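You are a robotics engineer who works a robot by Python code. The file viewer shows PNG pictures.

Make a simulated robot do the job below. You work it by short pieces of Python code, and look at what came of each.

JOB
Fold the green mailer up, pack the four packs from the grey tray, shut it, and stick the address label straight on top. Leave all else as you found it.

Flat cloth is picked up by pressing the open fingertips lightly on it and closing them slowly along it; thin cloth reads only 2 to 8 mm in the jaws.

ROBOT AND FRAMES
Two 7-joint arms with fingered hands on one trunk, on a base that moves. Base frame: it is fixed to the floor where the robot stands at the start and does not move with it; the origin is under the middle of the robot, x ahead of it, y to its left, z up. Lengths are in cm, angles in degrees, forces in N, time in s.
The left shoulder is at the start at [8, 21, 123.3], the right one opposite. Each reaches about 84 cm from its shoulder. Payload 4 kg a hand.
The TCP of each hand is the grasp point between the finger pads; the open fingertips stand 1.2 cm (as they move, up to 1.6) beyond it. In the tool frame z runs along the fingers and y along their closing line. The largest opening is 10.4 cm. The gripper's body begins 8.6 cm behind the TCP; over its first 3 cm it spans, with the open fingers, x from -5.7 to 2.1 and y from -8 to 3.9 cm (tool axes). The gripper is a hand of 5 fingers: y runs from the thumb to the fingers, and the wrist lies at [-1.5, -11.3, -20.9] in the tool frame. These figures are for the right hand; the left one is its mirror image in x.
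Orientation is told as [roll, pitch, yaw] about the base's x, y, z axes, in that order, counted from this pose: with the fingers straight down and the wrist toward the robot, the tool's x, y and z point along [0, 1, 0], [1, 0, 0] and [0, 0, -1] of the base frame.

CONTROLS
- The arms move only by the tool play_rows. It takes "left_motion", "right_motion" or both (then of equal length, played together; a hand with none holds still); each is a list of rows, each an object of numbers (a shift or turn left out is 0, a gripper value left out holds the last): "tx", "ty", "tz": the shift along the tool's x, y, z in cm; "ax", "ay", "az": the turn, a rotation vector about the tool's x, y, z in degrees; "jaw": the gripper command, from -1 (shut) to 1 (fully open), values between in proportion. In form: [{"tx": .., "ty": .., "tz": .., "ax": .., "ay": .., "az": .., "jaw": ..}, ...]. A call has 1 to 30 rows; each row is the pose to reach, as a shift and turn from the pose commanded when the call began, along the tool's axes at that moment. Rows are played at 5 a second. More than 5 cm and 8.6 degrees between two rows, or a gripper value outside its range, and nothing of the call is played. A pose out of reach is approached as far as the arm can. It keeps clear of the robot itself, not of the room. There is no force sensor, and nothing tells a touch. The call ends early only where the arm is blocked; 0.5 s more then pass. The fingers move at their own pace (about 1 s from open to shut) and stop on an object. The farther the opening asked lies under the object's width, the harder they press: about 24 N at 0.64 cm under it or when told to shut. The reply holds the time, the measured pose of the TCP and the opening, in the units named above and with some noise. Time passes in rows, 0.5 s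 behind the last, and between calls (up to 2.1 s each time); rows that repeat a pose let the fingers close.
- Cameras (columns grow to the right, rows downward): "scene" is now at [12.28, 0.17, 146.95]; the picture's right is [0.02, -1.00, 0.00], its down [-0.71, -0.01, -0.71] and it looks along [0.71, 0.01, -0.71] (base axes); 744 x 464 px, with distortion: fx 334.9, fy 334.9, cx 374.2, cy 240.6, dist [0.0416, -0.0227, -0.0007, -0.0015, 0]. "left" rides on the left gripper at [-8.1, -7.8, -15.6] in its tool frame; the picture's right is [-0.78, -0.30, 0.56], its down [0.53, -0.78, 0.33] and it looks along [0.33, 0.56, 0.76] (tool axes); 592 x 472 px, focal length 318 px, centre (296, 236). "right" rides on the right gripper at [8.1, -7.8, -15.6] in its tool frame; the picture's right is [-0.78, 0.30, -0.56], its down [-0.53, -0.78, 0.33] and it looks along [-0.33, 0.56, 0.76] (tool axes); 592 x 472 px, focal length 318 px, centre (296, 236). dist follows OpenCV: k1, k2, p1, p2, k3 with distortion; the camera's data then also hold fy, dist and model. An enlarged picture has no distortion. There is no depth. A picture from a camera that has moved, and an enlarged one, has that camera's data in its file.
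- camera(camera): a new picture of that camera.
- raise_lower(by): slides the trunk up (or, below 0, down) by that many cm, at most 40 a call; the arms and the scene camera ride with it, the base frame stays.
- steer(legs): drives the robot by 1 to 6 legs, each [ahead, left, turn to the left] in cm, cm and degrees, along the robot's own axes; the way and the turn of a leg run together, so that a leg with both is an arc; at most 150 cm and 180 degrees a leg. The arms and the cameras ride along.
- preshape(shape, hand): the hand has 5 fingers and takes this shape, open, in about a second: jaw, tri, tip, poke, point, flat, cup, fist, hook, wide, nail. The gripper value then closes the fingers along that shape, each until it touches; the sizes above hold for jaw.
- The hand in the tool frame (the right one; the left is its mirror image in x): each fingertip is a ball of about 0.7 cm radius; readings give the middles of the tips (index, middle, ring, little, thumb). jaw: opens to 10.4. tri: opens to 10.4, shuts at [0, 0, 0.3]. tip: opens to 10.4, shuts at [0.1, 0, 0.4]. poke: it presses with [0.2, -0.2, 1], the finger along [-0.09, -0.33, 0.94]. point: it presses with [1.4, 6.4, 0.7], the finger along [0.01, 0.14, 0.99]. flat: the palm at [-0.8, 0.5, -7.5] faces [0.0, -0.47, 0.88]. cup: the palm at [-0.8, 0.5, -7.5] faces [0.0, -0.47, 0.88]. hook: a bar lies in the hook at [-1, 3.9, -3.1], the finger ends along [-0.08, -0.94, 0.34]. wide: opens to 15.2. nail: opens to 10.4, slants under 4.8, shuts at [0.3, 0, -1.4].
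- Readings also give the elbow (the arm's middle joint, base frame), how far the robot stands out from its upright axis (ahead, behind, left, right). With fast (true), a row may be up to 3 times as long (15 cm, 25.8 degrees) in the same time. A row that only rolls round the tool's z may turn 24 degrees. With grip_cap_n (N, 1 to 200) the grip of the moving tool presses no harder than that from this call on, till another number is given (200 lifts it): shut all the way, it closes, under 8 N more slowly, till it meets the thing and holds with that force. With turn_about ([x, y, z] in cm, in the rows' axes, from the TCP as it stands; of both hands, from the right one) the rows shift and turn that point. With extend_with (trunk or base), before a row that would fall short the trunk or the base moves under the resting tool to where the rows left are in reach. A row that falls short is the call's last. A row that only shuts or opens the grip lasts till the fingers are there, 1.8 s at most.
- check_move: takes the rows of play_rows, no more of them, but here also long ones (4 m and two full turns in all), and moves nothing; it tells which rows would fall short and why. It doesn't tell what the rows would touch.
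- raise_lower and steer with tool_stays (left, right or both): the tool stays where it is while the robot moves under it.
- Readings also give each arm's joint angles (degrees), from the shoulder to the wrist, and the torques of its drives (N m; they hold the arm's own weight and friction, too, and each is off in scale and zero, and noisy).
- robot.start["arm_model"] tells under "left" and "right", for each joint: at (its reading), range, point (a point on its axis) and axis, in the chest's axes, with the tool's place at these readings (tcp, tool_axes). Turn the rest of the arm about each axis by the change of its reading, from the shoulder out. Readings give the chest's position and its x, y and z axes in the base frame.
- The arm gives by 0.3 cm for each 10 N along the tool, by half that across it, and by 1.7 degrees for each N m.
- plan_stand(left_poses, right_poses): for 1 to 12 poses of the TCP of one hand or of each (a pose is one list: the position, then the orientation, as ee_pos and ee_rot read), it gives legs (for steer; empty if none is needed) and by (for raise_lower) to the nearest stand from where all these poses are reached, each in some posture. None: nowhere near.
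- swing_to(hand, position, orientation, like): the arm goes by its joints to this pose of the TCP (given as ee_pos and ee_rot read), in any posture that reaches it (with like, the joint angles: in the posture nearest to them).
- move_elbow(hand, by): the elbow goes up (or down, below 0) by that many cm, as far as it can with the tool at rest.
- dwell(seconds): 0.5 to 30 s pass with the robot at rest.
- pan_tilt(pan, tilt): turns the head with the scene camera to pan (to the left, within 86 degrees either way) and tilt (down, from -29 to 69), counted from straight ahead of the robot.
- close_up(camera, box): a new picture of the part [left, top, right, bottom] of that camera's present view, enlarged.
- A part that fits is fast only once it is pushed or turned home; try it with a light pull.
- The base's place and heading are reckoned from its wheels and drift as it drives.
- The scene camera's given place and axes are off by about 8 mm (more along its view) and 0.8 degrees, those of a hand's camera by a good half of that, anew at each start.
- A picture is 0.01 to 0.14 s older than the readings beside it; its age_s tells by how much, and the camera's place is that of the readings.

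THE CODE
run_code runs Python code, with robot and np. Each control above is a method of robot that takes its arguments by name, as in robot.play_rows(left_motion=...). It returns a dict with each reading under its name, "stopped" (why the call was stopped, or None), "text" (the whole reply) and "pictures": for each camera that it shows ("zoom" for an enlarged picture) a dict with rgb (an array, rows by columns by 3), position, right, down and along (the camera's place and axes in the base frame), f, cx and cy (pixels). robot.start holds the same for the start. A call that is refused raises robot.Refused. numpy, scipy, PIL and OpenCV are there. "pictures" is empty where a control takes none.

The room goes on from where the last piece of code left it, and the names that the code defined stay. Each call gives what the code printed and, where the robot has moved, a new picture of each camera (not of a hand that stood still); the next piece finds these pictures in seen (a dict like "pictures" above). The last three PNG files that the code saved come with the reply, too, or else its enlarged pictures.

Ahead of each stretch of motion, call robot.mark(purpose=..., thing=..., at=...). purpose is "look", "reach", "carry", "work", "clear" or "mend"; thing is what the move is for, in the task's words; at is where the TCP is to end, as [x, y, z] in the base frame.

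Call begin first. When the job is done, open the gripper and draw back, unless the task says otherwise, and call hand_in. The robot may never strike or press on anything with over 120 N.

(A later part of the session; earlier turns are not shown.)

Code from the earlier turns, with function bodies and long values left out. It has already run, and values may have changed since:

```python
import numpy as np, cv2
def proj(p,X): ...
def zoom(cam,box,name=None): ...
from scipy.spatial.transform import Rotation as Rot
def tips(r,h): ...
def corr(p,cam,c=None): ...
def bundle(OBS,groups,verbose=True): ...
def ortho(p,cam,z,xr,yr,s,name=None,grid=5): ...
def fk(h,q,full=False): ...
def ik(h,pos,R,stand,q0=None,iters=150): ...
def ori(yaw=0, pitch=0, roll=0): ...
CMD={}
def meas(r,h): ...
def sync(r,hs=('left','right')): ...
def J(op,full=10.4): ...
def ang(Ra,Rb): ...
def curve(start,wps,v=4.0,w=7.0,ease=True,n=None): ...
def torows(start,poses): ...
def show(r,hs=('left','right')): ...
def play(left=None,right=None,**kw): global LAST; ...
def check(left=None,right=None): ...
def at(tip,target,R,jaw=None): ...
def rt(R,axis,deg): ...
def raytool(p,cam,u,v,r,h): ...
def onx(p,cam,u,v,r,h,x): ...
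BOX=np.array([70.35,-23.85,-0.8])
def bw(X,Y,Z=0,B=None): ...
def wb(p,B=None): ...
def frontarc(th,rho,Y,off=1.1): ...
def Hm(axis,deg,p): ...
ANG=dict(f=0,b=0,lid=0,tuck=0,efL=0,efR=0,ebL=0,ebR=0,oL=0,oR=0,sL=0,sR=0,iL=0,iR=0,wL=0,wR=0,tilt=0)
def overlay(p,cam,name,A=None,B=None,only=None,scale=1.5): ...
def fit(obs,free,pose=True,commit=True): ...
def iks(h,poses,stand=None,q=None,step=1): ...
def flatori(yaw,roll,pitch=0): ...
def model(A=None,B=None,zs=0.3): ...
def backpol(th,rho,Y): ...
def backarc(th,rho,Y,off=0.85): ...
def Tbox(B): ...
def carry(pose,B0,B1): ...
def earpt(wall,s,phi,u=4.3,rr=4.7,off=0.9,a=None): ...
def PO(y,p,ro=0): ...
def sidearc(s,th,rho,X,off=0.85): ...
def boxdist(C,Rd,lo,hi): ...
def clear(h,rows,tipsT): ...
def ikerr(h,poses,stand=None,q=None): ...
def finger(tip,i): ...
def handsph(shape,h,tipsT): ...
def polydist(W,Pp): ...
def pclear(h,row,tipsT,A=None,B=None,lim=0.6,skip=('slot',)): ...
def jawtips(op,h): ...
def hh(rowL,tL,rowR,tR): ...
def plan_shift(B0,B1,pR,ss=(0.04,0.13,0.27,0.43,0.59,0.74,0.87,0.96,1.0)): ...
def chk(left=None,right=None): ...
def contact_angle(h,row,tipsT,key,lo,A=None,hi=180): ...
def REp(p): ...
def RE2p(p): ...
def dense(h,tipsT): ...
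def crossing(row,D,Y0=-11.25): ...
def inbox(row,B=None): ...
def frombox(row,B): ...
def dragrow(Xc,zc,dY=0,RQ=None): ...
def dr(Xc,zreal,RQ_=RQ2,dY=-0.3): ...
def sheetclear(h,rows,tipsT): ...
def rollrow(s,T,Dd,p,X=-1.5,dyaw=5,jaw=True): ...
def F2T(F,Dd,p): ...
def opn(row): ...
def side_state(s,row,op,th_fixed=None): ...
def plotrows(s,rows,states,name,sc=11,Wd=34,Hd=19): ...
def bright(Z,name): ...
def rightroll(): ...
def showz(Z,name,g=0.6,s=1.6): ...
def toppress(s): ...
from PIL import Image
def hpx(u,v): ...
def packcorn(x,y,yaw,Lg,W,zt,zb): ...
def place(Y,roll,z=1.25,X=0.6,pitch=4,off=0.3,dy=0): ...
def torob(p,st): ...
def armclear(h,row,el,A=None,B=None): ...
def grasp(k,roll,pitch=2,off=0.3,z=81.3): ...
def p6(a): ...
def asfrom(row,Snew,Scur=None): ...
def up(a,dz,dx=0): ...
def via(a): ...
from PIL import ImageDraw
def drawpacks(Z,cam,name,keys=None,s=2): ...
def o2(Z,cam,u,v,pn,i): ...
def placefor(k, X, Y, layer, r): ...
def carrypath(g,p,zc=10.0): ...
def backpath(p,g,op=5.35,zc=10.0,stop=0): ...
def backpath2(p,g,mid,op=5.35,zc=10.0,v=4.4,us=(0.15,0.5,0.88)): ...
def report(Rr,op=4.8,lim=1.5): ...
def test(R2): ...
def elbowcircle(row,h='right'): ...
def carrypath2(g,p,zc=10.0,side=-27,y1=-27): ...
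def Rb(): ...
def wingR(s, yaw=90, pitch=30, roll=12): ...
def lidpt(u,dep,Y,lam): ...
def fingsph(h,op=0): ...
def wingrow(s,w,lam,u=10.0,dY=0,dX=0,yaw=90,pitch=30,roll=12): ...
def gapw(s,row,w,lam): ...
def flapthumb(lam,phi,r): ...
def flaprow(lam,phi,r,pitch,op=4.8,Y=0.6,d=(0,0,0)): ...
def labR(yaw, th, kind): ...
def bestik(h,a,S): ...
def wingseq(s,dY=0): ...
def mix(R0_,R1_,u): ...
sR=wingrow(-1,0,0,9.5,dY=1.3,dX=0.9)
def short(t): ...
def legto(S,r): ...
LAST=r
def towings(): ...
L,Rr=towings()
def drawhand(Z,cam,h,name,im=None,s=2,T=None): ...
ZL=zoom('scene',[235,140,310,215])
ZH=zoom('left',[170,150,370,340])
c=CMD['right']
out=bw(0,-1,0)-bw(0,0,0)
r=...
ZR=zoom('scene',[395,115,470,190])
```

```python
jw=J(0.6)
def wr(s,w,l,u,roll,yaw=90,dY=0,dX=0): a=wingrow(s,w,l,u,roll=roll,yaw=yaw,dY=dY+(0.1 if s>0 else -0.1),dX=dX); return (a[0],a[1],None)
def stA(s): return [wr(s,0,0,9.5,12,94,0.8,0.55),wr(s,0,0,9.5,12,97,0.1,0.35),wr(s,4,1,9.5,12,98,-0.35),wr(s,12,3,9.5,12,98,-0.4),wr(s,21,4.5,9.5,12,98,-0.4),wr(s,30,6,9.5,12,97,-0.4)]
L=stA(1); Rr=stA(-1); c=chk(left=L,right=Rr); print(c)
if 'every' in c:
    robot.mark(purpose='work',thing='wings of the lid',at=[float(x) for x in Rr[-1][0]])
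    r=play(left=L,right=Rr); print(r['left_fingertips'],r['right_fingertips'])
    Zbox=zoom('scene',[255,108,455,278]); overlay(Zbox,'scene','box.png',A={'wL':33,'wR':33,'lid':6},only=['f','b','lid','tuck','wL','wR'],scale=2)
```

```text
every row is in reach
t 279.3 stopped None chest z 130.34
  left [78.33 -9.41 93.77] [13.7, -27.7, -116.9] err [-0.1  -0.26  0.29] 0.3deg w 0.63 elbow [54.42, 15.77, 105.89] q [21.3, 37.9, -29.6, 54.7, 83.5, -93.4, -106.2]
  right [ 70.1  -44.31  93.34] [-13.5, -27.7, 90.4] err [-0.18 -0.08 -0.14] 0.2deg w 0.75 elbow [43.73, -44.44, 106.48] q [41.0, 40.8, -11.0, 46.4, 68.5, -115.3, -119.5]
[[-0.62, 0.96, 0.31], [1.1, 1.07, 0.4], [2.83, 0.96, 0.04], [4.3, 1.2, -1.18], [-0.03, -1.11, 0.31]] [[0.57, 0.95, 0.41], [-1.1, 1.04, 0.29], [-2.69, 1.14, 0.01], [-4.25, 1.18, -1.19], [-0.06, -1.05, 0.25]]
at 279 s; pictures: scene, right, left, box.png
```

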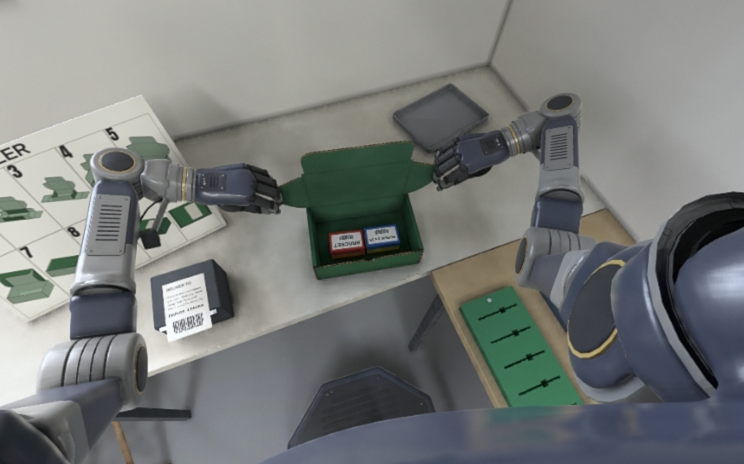

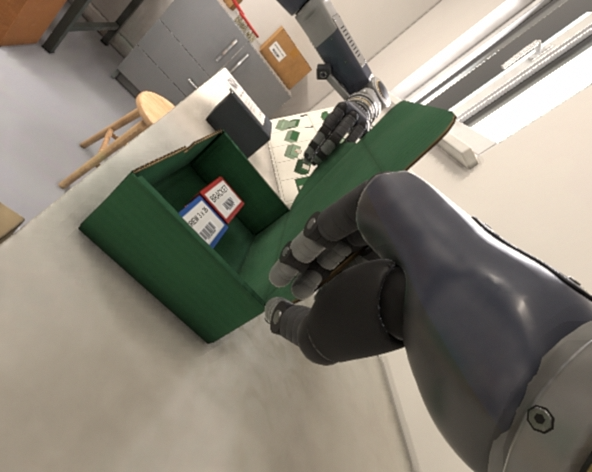

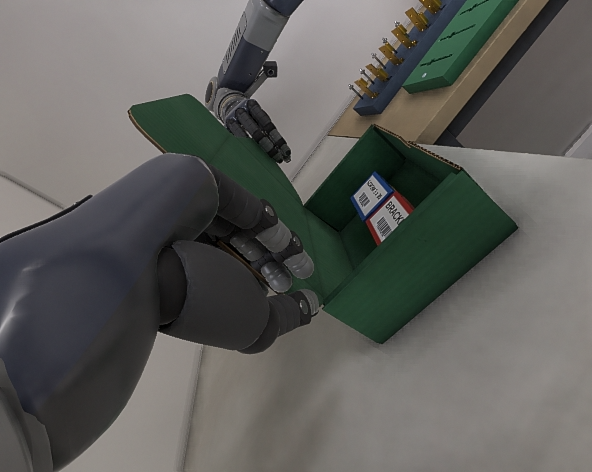

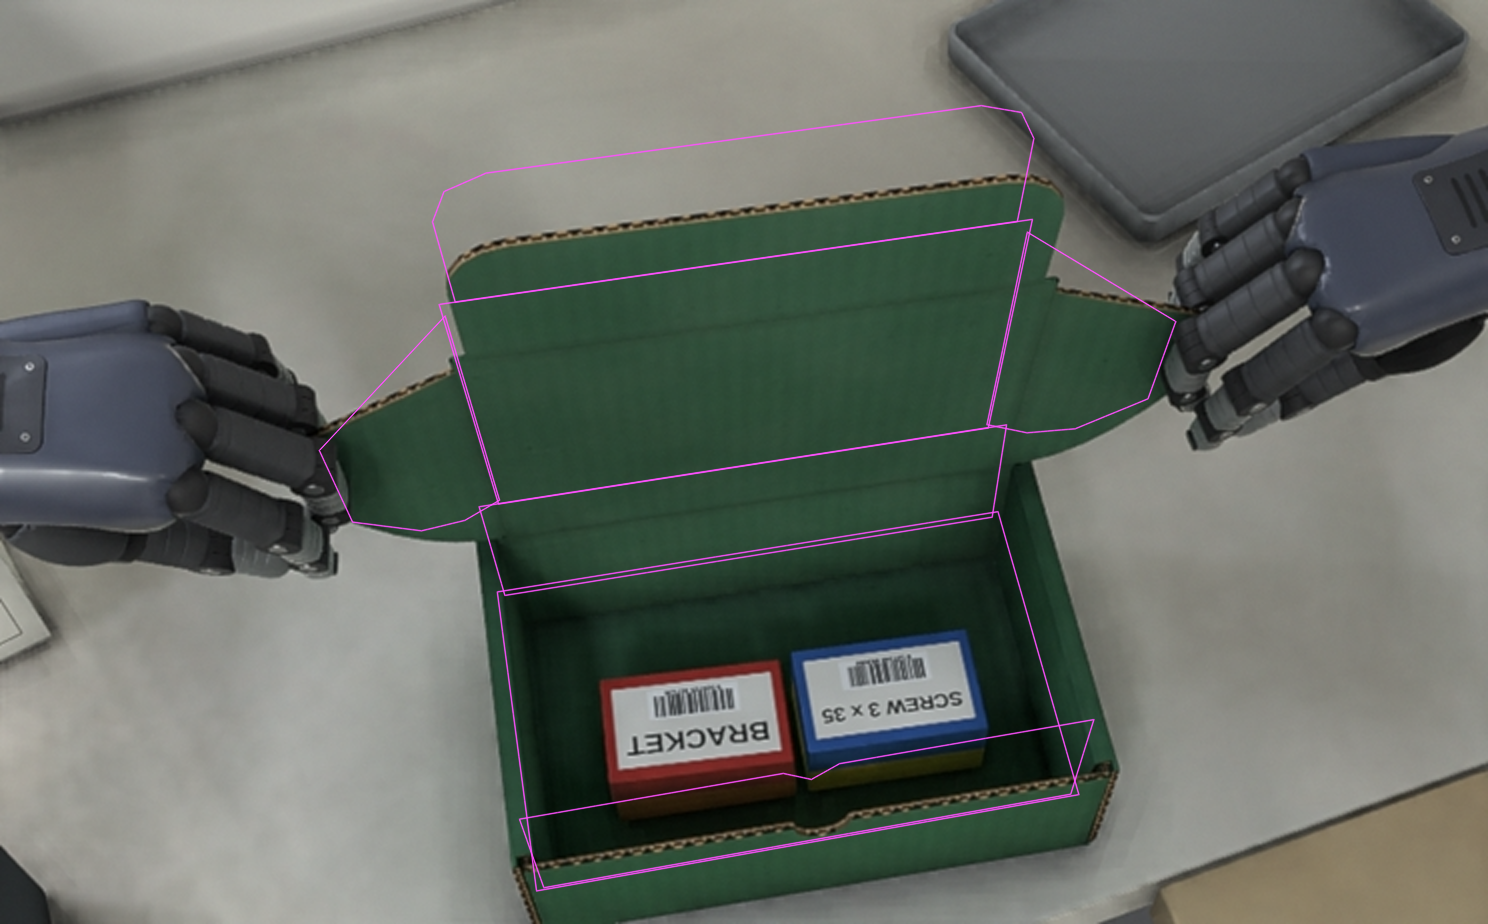

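```python
ZL=zoom('scene',[255,160,320,225]); showz(ZL,'l.png',s=2)
ZR=zoom('scene',[400,130,465,195]); showz(ZR,'r.png',s=2)
ZH=zoom('left',[170,150,370,340]); ZH2=zoom('right',[222,150,422,340])
im=np.concatenate([(255*(np.asarray(Z['rgb'])/255.)**0.55).astype(np.uint8) for Z in (ZH,ZH2)],1); Image.fromarray(im).resize((1776,708),Image.LANCZOS).save('h.png')
B_old=BOX.copy()
fit([o2(Zbox,'scene',527,867,'f',1),o2(Zbox,'scene',1106,771,'f',5),o2(Zbox,'scene',449,358,'lid',1),o2(Zbox,'scene',1058,279,'lid',2),o2(Zbox,'scene',1087,843,'f',6),o2(Zbox,'scene',478,541,'oL',2),o2(Zbox,'scene',1030,463,'oR',2)],['lid'])
```

```text
BOX [ 70.28 -25.95 -13.91] {'lid': np.float64(7.5)} res cm [0.07 0.13 0.09 0.1  0.12 0.15 0.09]
at 279 s; pictures: l.png, r.png, h.png
```

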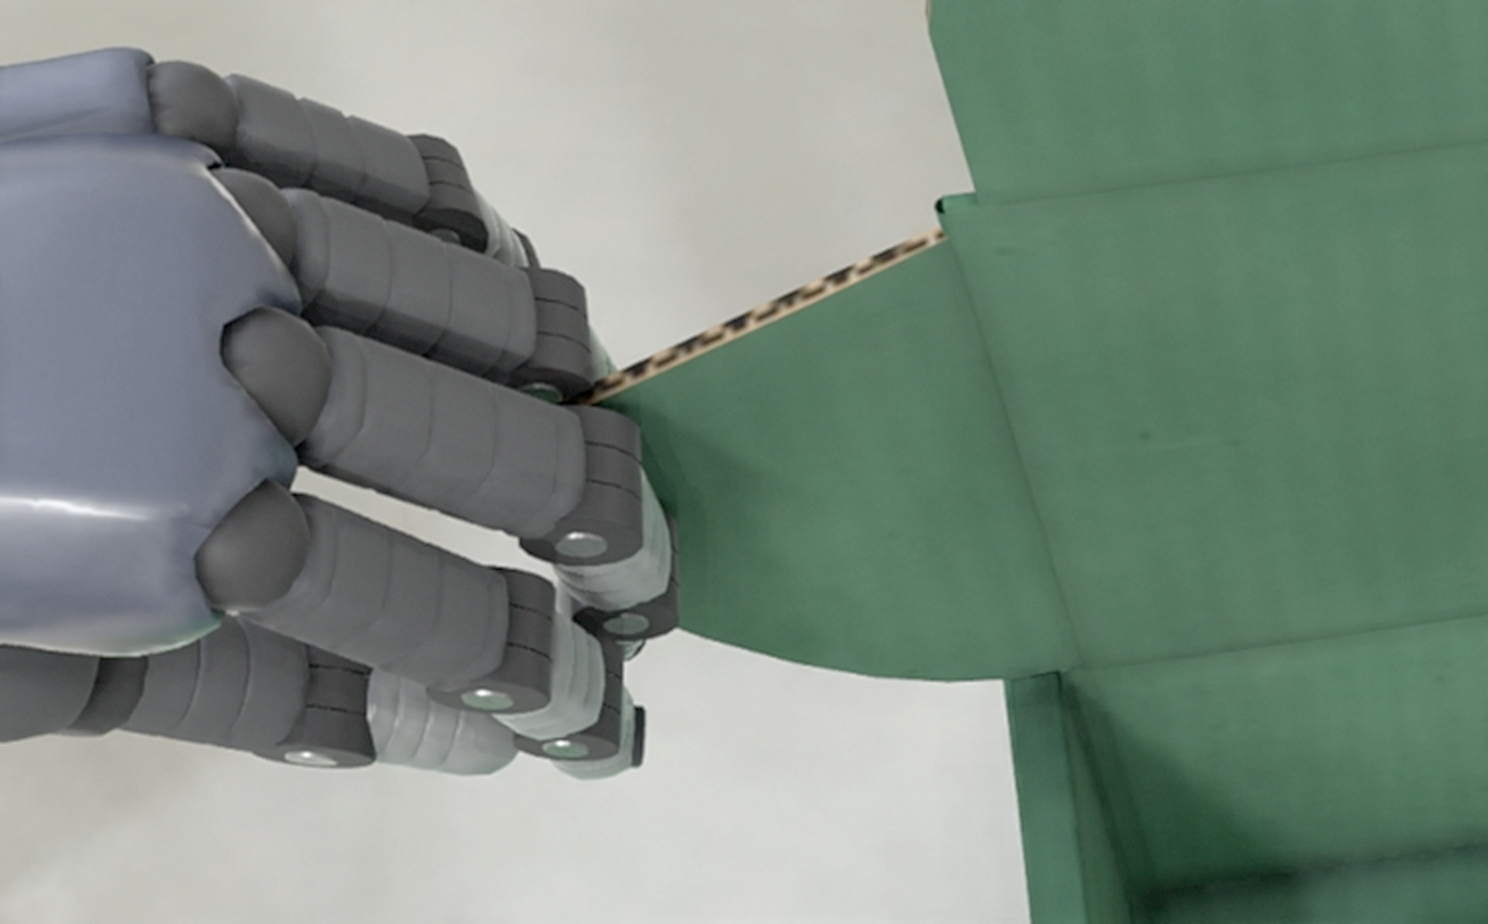

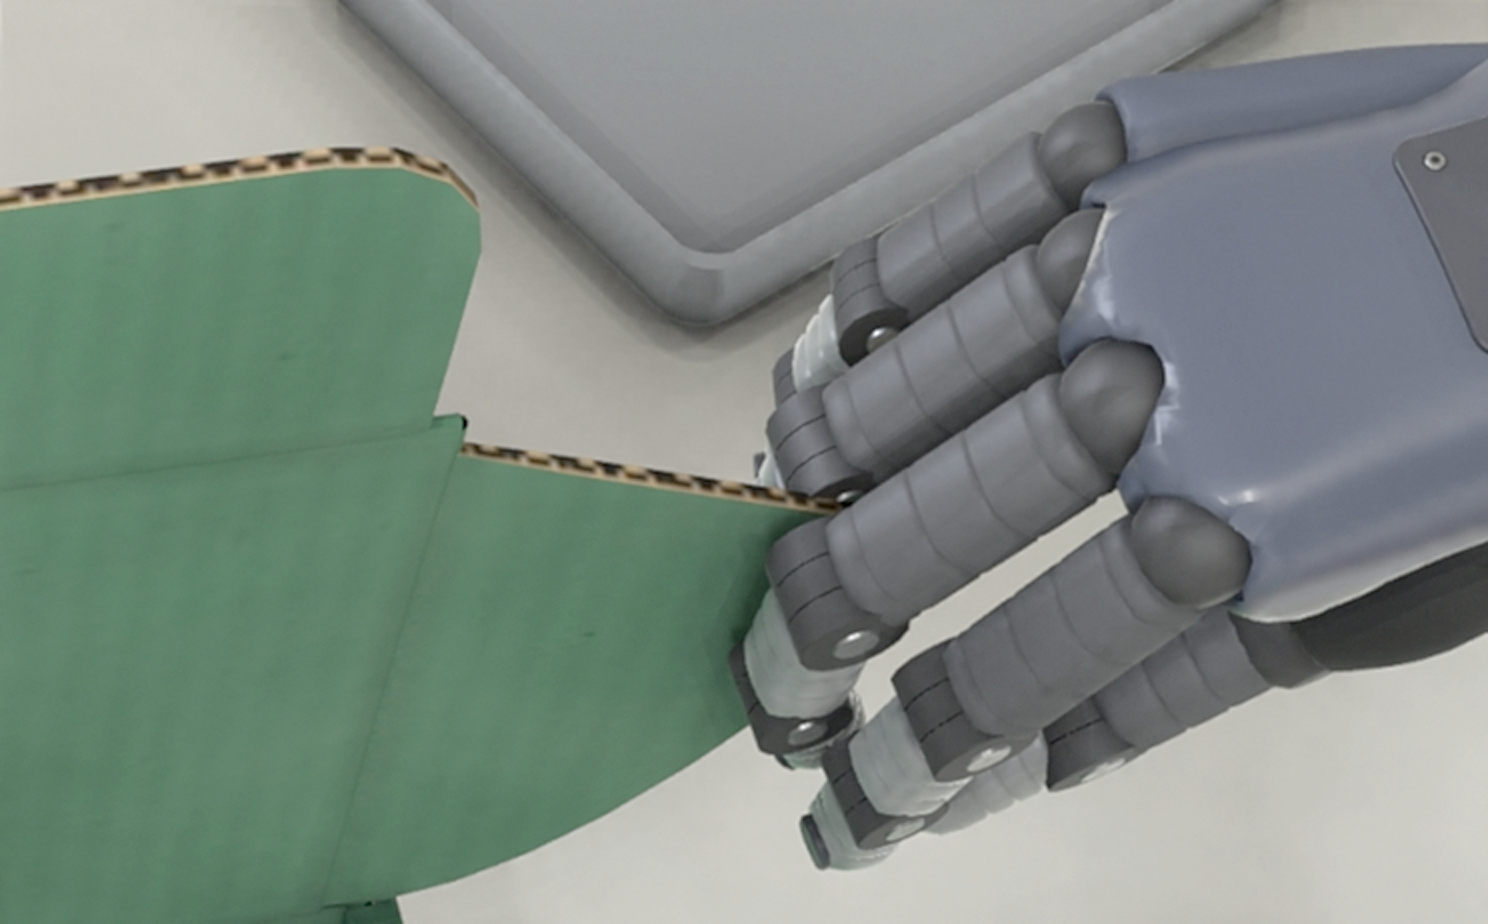

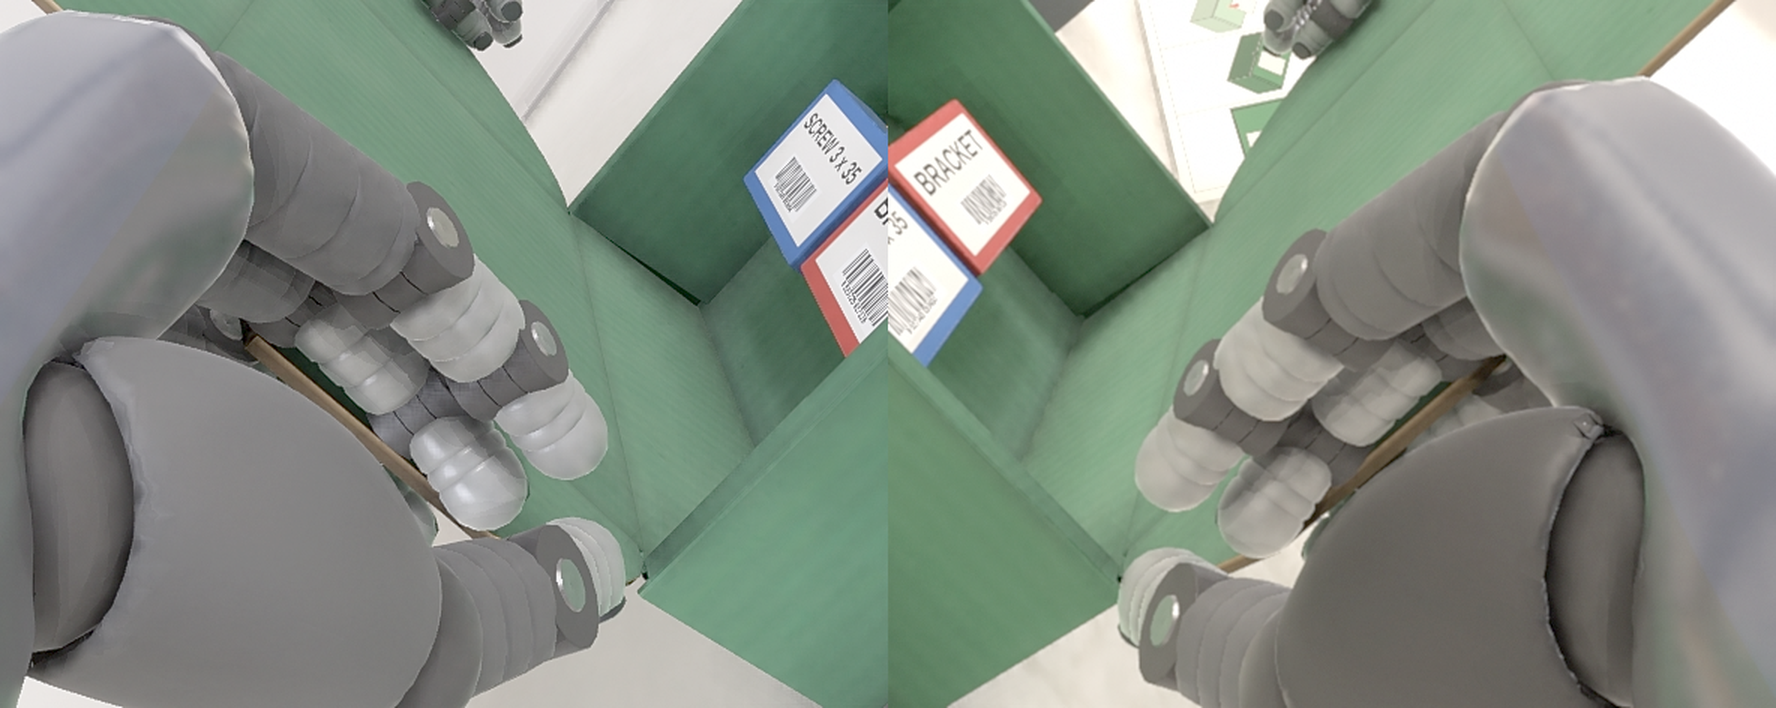

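```python
def fingsph(h,op=0.6):
    T=jawtips(op,'left'); C=[];Rd=[];N=[]
    for i in range(4):
        Jn=finger(T[i],i); rr=np.array((1.0,0.8,0.68,0.7))-np.array((0,0.05,0.12,0))*(i==2)
        for k in range(3):
            for u in np.linspace(0,1,13): C.append(Jn[k]*(1-u)+Jn[k+1]*u); Rd.append(rr[k]*(1-u)+rr[k+1]*u); N.append('f%d.%.1f'%(i,k+u))
    C=np.array(C)
    if h=='right': C[:,0]*=-1
    return C,np.array(Rd),N
C,Rd,N=fingsph('left')
ref=np.array([1.9,3.2,-1.9])
for roll in (40,55):
  for pitch in (22,30,38):
    R=Rot.from_euler('y',-roll,degrees=True).as_matrix()@ori(-90,pitch)
    W=(C-ref)@R.T; out=[]
    for X in np.arange(-3.5,3.6,0.5):
        dx=np.maximum(np.abs(W[:,0]-X)-0.15,0); m=(dx<Rd)&(np.abs(W[:,2])<2.7)
        if not m.any(): out.append('--'); continue
        y=np.where(m,W[:,1]-np.sqrt(np.maximum(Rd**2-dx**2,0)),9); j=y.argmin(); out.append('%.2f%s'%(-y[j],'imrl'[int(N[j][1])]))
    print(roll,pitch,' '.join(out))
```

```text
40 22 0.37i 0.38i 0.88m 1.05m 1.04m 0.99m 0.94m 0.89m 0.81m 0.58r 0.52r 0.12r -0.32r -0.77r -1.32l
40 30 0.13i 0.24i 0.62m 0.79m 0.85m 0.91m 0.98m 1.02m 0.95m 0.64r 0.60r 0.30r -0.00r -0.31r -0.87l
40 38 -0.10i 0.11i 0.34m 0.56m 0.73m 0.90m 1.08m 1.16m 1.07m 0.80m 0.68r 0.49r 0.31r 0.11r -0.53l
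55 22 0.35i 0.53m 0.98m 1.05m 1.02m 0.99m 0.95m 0.91m 0.87m 0.72m 0.48r 0.13r -0.21r -0.56r --
55 30 0.07i 0.21m 0.72m 0.80m 0.85m 0.90m 0.95m 1.00m 1.02m 0.85m 0.56r 0.32r 0.08r -0.15r -0.56r
55 38 -0.21i -0.03i 0.45m 0.59m 0.72m 0.86m 0.99m 1.13m 1.16m 1.00m 0.79m 0.57m 0.37r 0.23r -0.05r
at 279 s; pictures: none, as the robot has not moved
```

```python
Jm=finger(jawtips(0.6,'left')[1],1); REF=Jm[1]*0.5+Jm[2]*0.5; print(REF)
def wr2(s,w,lam,u=9.0,roll=55,pitch=29,yaw=90,dY=0,dX=0):
    a=np.radians(w); R=wingR(s,yaw,pitch,roll)
    p=lidpt(u,6.05*np.sin(a)-0.15*np.cos(a)-0.0,s*(10.45+6.05*np.cos(a)+0.15*np.sin(a)+0.74+dY+(0.1 if s>0 else -0.1)),lam)+[dX,0,0]
    return at(REF*[s,1,1],bw(*p),R,None)
ey_=bw(0,1,0)-bw(0,0,0)
def redo(s):
    h='left' if s>0 else 'right'; c=CMD[h]; e=wr2(s,1,4,dY=0.9,dX=0.3)
    ref0=c[0]+c[1]@(REF*[s,1,1]); ref1=e[0]+e[1]@(REF*[s,1,1]); o=ref0+s*ey_*2.9
    rows=[(c[0]+s*ey_*d,c[1],None) for d in (0.7,1.7,2.6)]
    for u in np.linspace(0,1,8)[1:]:
        rows.append(at(REF*[s,1,1],o*(1-u)+ref1*u+s*ey_*0.6*np.sin(np.pi*u),mix(c[1],e[1],u),None))
    return rows
L=redo(1); Rr=redo(-1); c=chk(left=L,right=Rr); print(c)
for s,M_ in ((1,L),(-1,Rr)): print([min(gapw(s,a,1,5)[0].values()) for a in M_])
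tl=[wr2(1,w,8) for w in (30,60,90)]+[wr2(1,95,44,u=10.5,roll=10)]; tr=[wr2(-1,w,8) for w in (30,60,90)]+[wr2(-1,95,44,u=10.5,roll=10)]
print(chk(left=L+tl,right=Rr+tr)); clear('left',L+tl,jawtips(.6,'left')); clear('right',Rr+tr,jawtips(.6,'right'))
if 'every' in c:
    robot.mark(purpose='mend',thing='wing tips caught between the fingers',at=[float(x) for x in Rr[-1][0]])
    r=play(left=L,right=Rr); print(r['left_fingertips'],r['right_fingertips'])
    Zbox=zoom('scene',[255,108,455,290]); overlay(Zbox,'scene','box.png',A={'wL':1,'wR':1,'lid':4},only=['f','b','lid','tuck','wL','wR'],scale=2)
```

```text
[ 1.09  3.56 -2.2 ]
every row is in reach
[-0.28, 0.6, 1.48, 1.92, 1.96, 1.82, 1.68, 1.53, 1.25, 0.91]
[-0.81, -0.02, 0.88, 1.46, 1.44, 1.4, 1.37, 1.25, 1.01, 0.71]
every row is in reach
left {'disp': np.float64(1.7), 'board': np.float64(29.7), 'rack': np.float64(43.5)} lowest 5.32
right {'disp': np.float64(39.5), 'board': np.float64(7.7), 'rack': np.float64(3.0)} lowest 5.32
t 281.9 stopped None chest z 130.33
  left [84.34 -8.67 93.59] [58.8, -16.0, -128.3] err [ 0.03 -0.15  0.34] 0.3deg w 0.64 elbow [49.61, 15.16, 102.85] q [24.3, 27.4, -22.7, 59.5, 87.5, -79.6, -150.5]
  right [ 74.54 -47.85  93.22] [-58.5, -15.9, 100.3] err [-0.06 -0.14 -0.03] 0.3deg w 0.66 elbow [40.01, -42.44, 103.98] q [47.3, 32.2, -8.6, 50.5, 78.9, -102.0, -158.7]
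[[-0.62, 0.96, 0.31], [1.1, 1.07, 0.4], [2.83, 0.96, 0.04], [4.3, 1.2, -1.18], [-0.03, -1.11, 0.31]] [[0.57, 0.95, 0.41], [-1.14, 1.02, 0.35], [-2.76, 1.1, -0.01], [-4.25, 1.18, -1.19], [-0.06, -1.05, 0.25]]
at 282 s; pictures: scene, right, left, box.png
```

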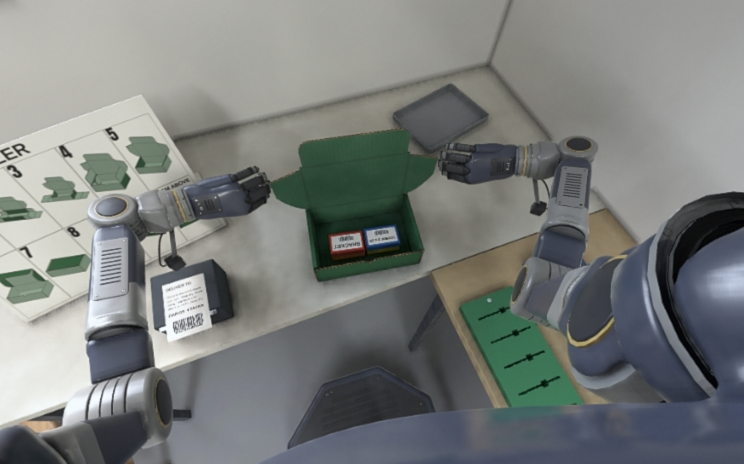

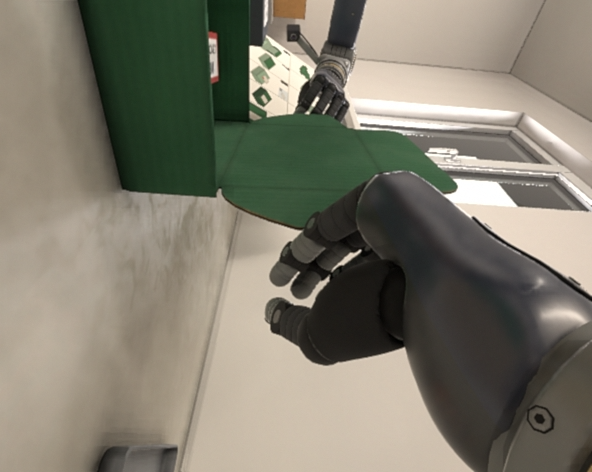

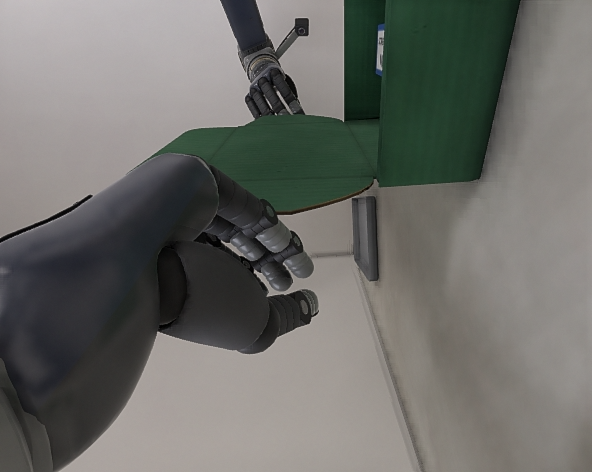

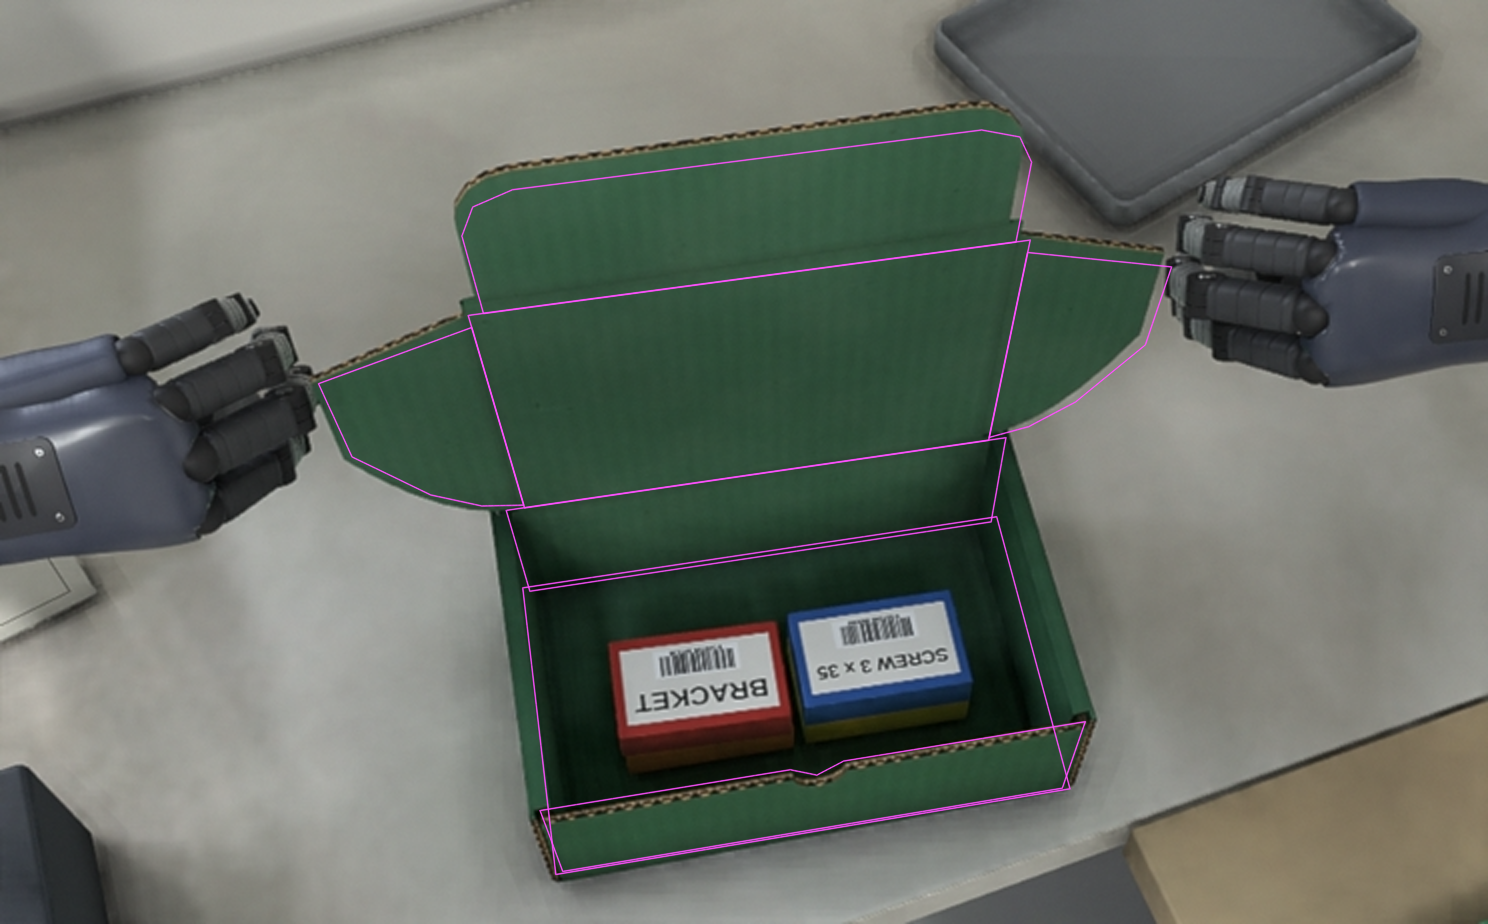

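```python
fit([o2(Zbox,'scene',541,819,'f',1),o2(Zbox,'scene',1086,723,'f',5),o2(Zbox,'scene',460,303,'lid',1),o2(Zbox,'scene',1022,221,'lid',2),o2(Zbox,'scene',1068,789,'f',6),o2(Zbox,'scene',563,878,'f',0),o2(Zbox,'scene',492,511,'oL',2),o2(Zbox,'scene',1010,432,'oR',2),o2(Zbox,'scene',1163,250,'wR',4),o2(Zbox,'scene',1139,335,'wR',3),o2(Zbox,'scene',344,455,'wL',3)],['lid','wL','wR'])
ZL=zoom('scene',[245,160,305,215]); drawhand(ZL,'scene','left','l.png')
ZR=zoom('scene',[410,135,470,190]); drawhand(ZR,'scene','right','r.png')
for s,h in ((1,'left'),(-1,'right')):
    m=meas(LAST,h); print(h,wb(m[0]+m[1]@(REF*[s,1,1])),gapw(s,m,ANG['wL' if s>0 else 'wR'],ANG['lid']))
```

```text
BOX [ 70.07 -25.84 -13.13] {'lid': np.float64(0.3), 'wL': np.float64(-0.2), 'wR': np.float64(0.3)} res cm [0.04 0.02 0.08 0.06 0.23 0.06 0.19 0.15 0.04 0.03 0.14]
left [ 7.59 17.94 16.56] ({'f0': 0.99, 'f1': 0.58, 'f2': 1.04, 'f3': 2.61}, 'f1.1.4')
right [  7.01 -18.32  16.19] ({'f0': 1.34, 'f1': 0.92, 'f2': 1.36, 'f3': 2.68}, 'f1.1.6')
at 282 s; pictures: l.png, r.png
```

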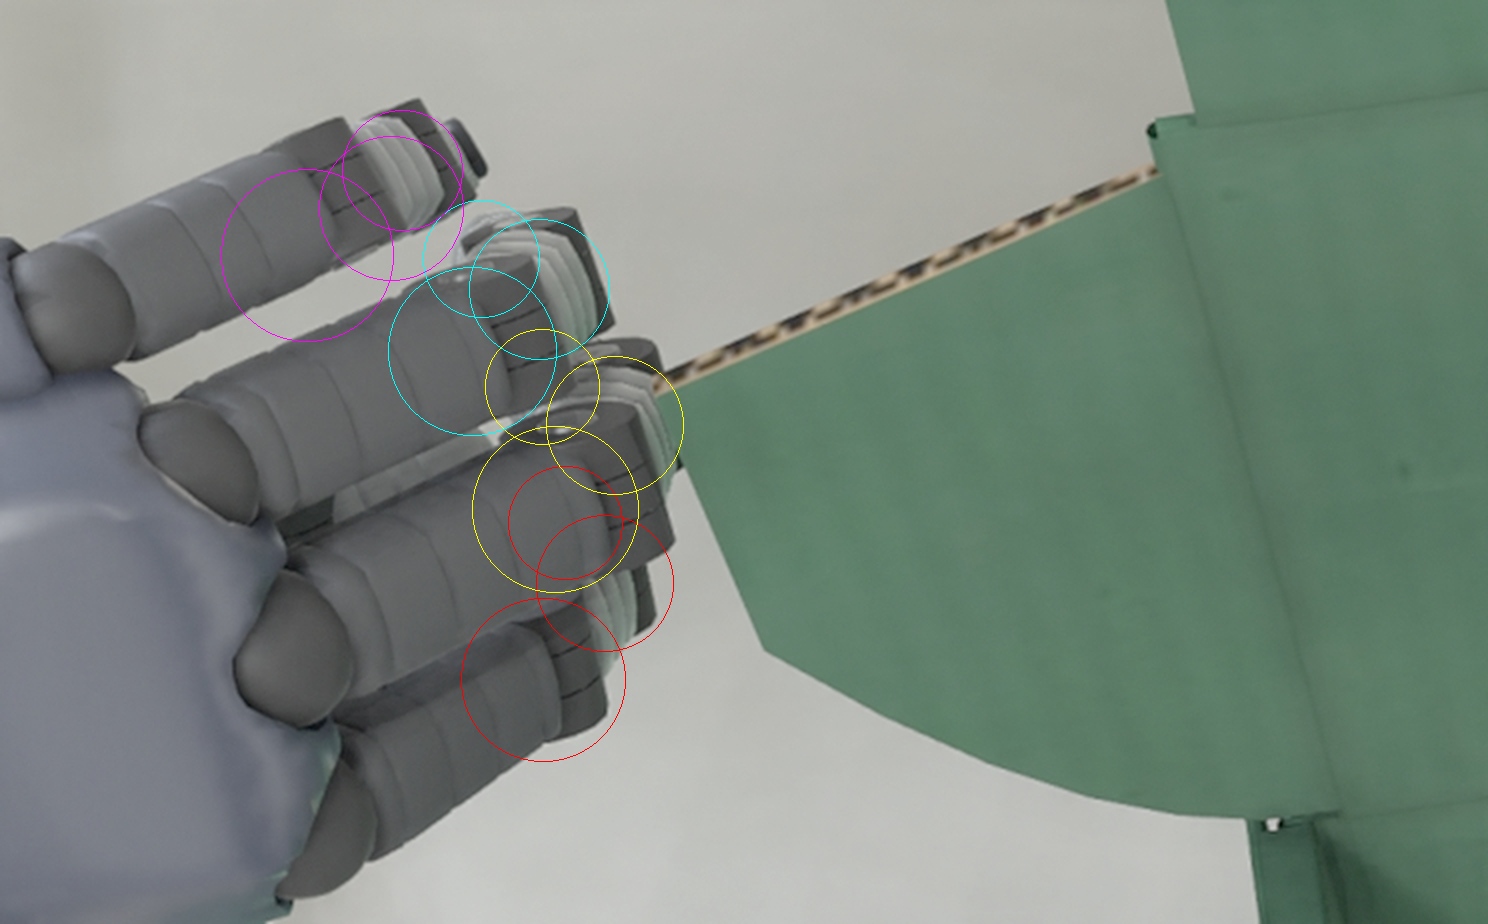

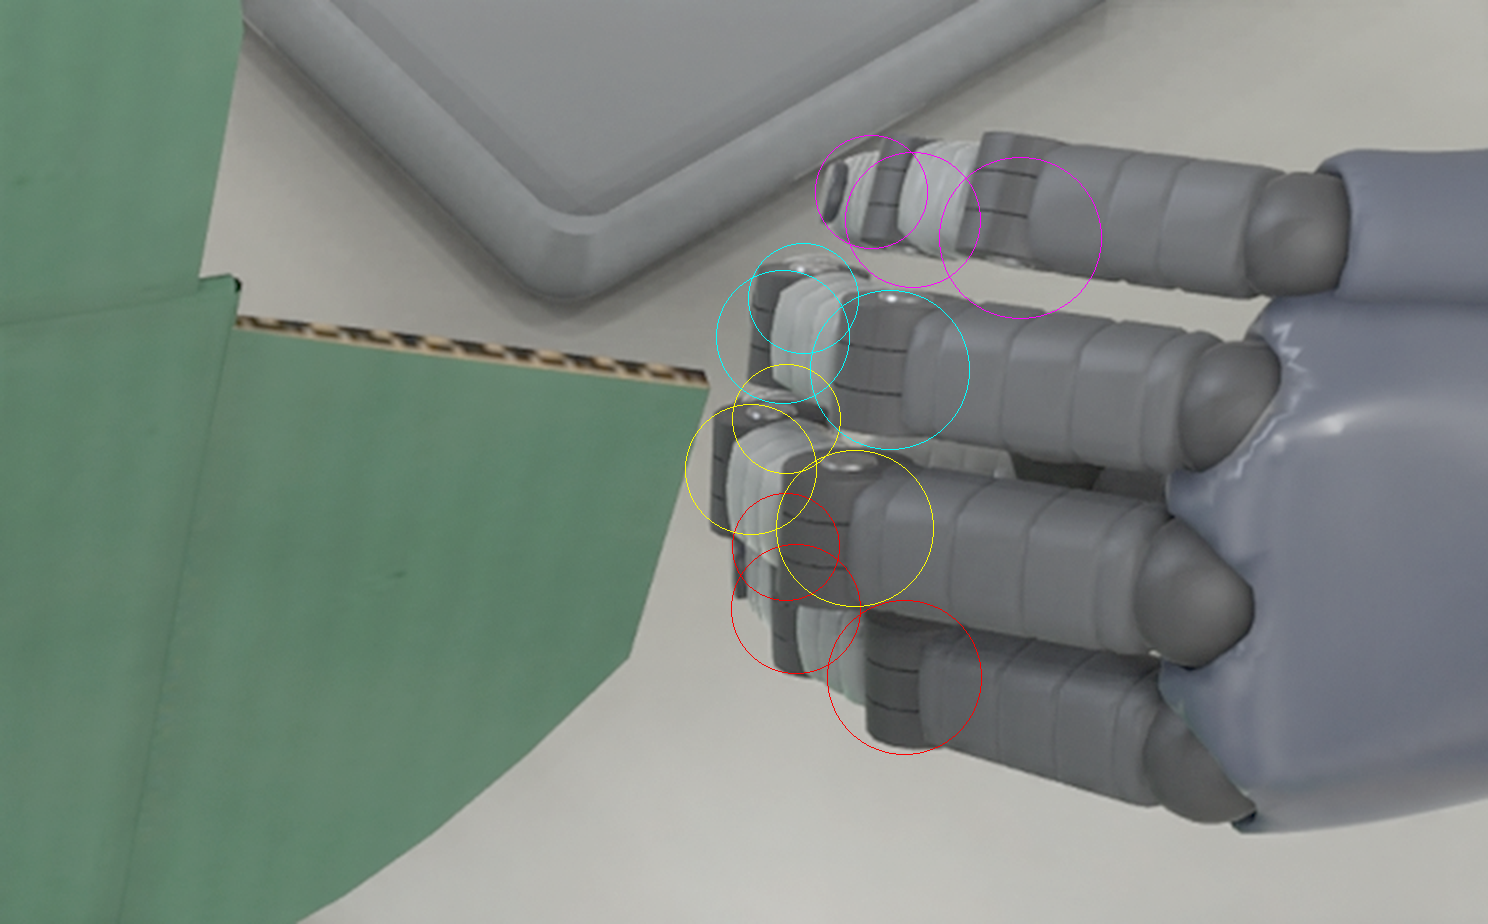

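```python
def stA(s): return [wr2(s,0,0.3,dY=0.35,dX=0.55),wr2(s,0,0.3,dY=0.0,dX=0.1),wr2(s,0,0.3,dY=-0.3,dX=-0.65),wr2(s,14,1,dY=-0.3),wr2(s,23,1.5,dY=-0.3,roll=54),wr2(s,32,2,dY=-0.3,roll=52),wr2(s,40,2,dY=-0.3,roll=49)]
L=stA(1); Rr=stA(-1); c=chk(left=L,right=Rr); print(c); clear('left',L,jawtips(.6,'left')); clear('right',Rr,jawtips(.6,'right'))
if 'every' in c:
    robot.mark(purpose='work',thing='wings of the lid',at=[float(x) for x in Rr[-1][0]])
    r=play(left=L,right=Rr); print(r['left_fingertips'],r['right_fingertips'])
    Zbox=zoom('scene',[255,108,455,290]); overlay(Zbox,'scene','box.png',A={'wL':42,'wR':42,'lid':2},only=['f','b','lid','tuck','wL','wR'],scale=2)
```

```text
every row is in reach
left {'disp': np.float64(2.5), 'board': np.float64(38.7), 'rack': np.float64(50.5)} lowest 9.96
right {'disp': np.float64(46.6), 'board': np.float64(10.5), 'rack': np.float64(5.2)} lowest 9.96
t 284.1 stopped None chest z 130.38
  left [79.25 -9.8  93.17] [53.1, -18.5, -125.8] err [-0.03 -0.06  0.27] 0.4deg w 0.61 elbow [45.27, 14.52, 101.33] q [26.1, 18.5, -23.6, 71.9, 81.9, -80.3, -140.2]
  right [ 71.08 -44.29  92.84] [-52.6, -18.6, 99.5] err [-0.17 -0.14 -0.06] 0.2deg w 0.69 elbow [37.77, -39.39, 101.92] q [48.1, 24.1, -8.8, 63.0, 76.7, -104.9, -149.2]
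[[-0.62, 0.96, 0.31], [1.1, 1.07, 0.4], [2.83, 0.96, 0.04], [4.3, 1.2, -1.18], [-0.03, -1.11, 0.31]] [[0.57, 0.95, 0.41], [-1.11, 1.06, 0.48], [-2.76, 1.1, -0.01], [-4.25, 1.18, -1.19], [-0.06, -1.05, 0.25]]
at 284 s; pictures: scene, right, left, box.png
```

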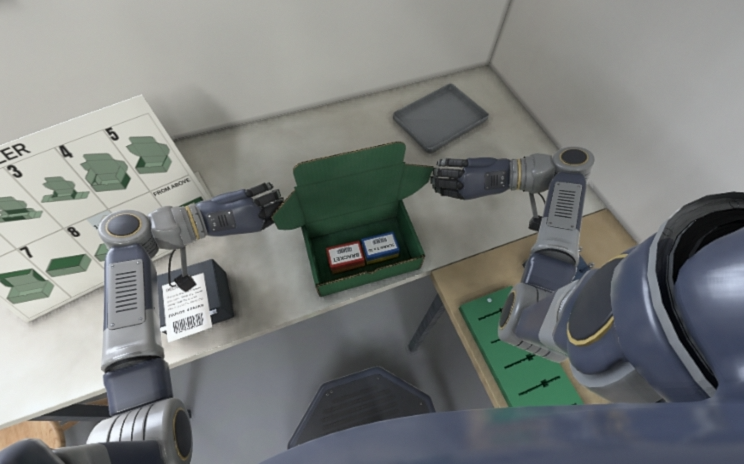

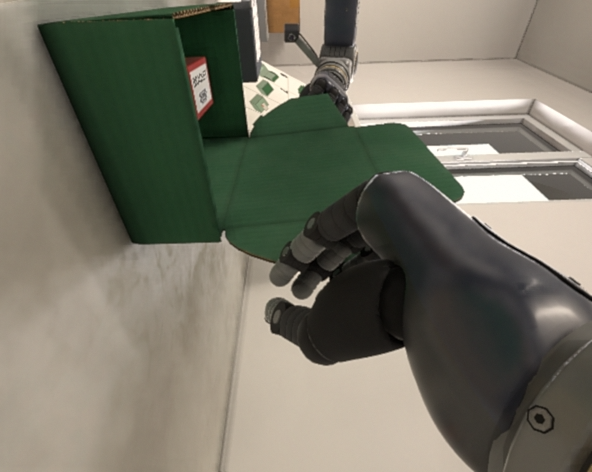

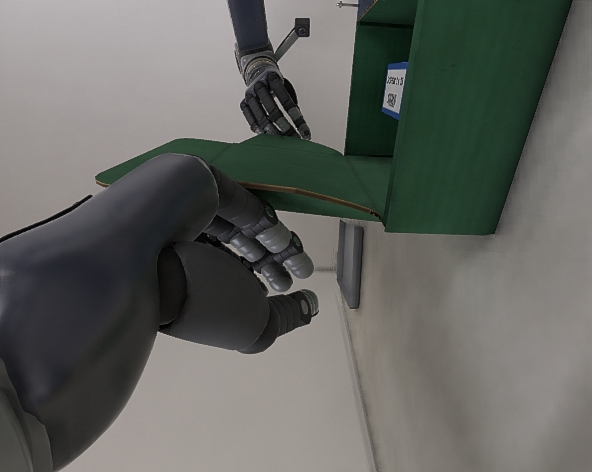

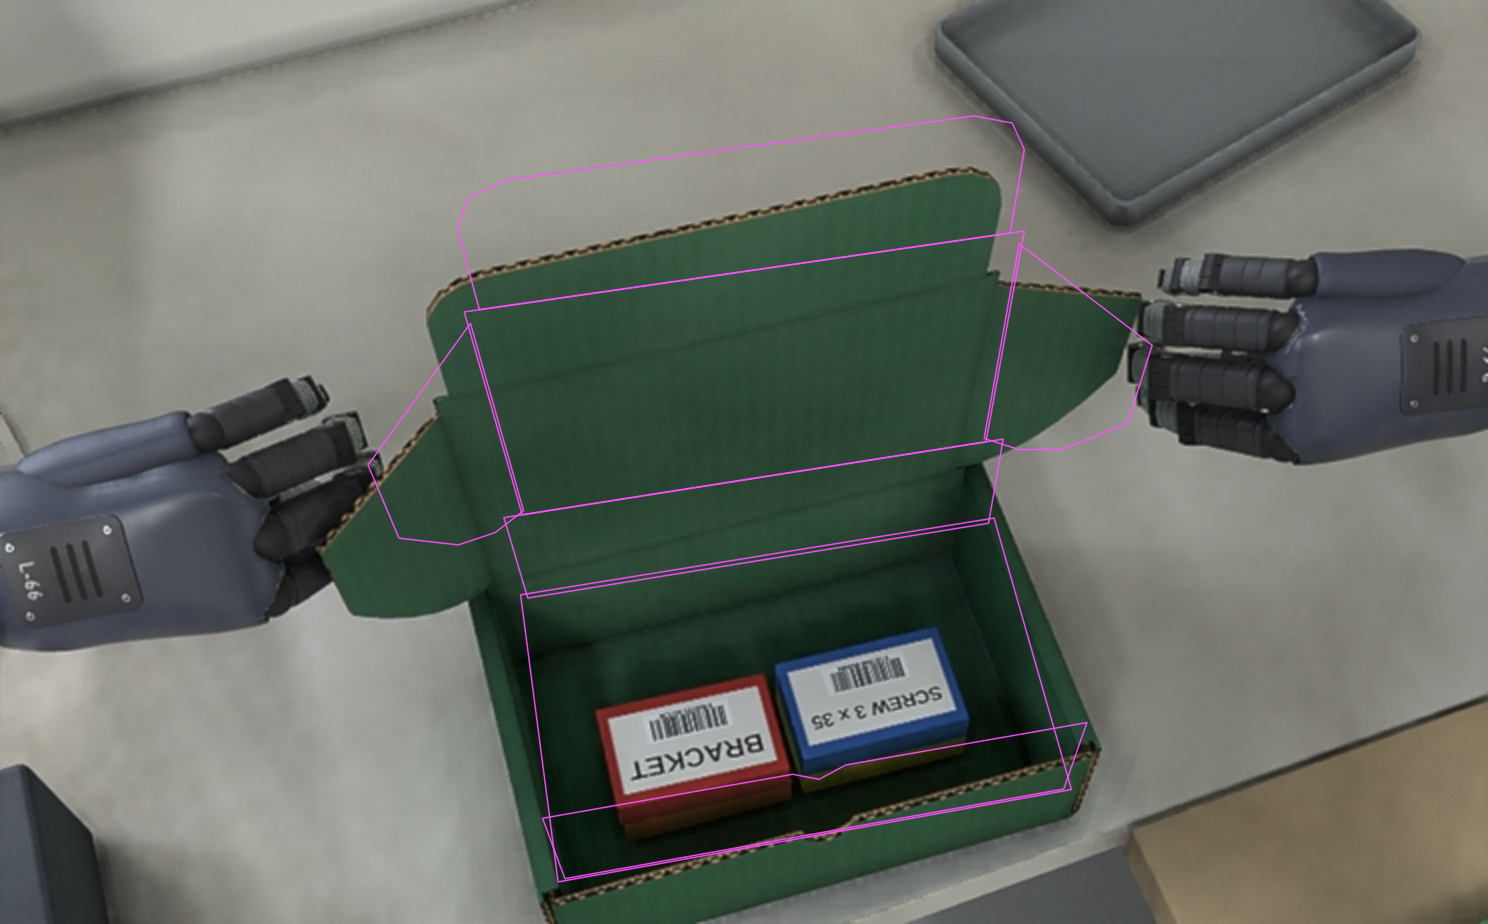

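```python
Zbox=zoom('scene',[255,125,455,307]); showz(Zbox,'box.png',s=2)
ZL=zoom('scene',[250,175,315,240]); showz(ZL,'l.png',s=2)
ZR=zoom('scene',[400,145,465,210]); showz(ZR,'r.png',s=2)
```

```text
at 284 s; pictures: box.png, l.png, r.png
```

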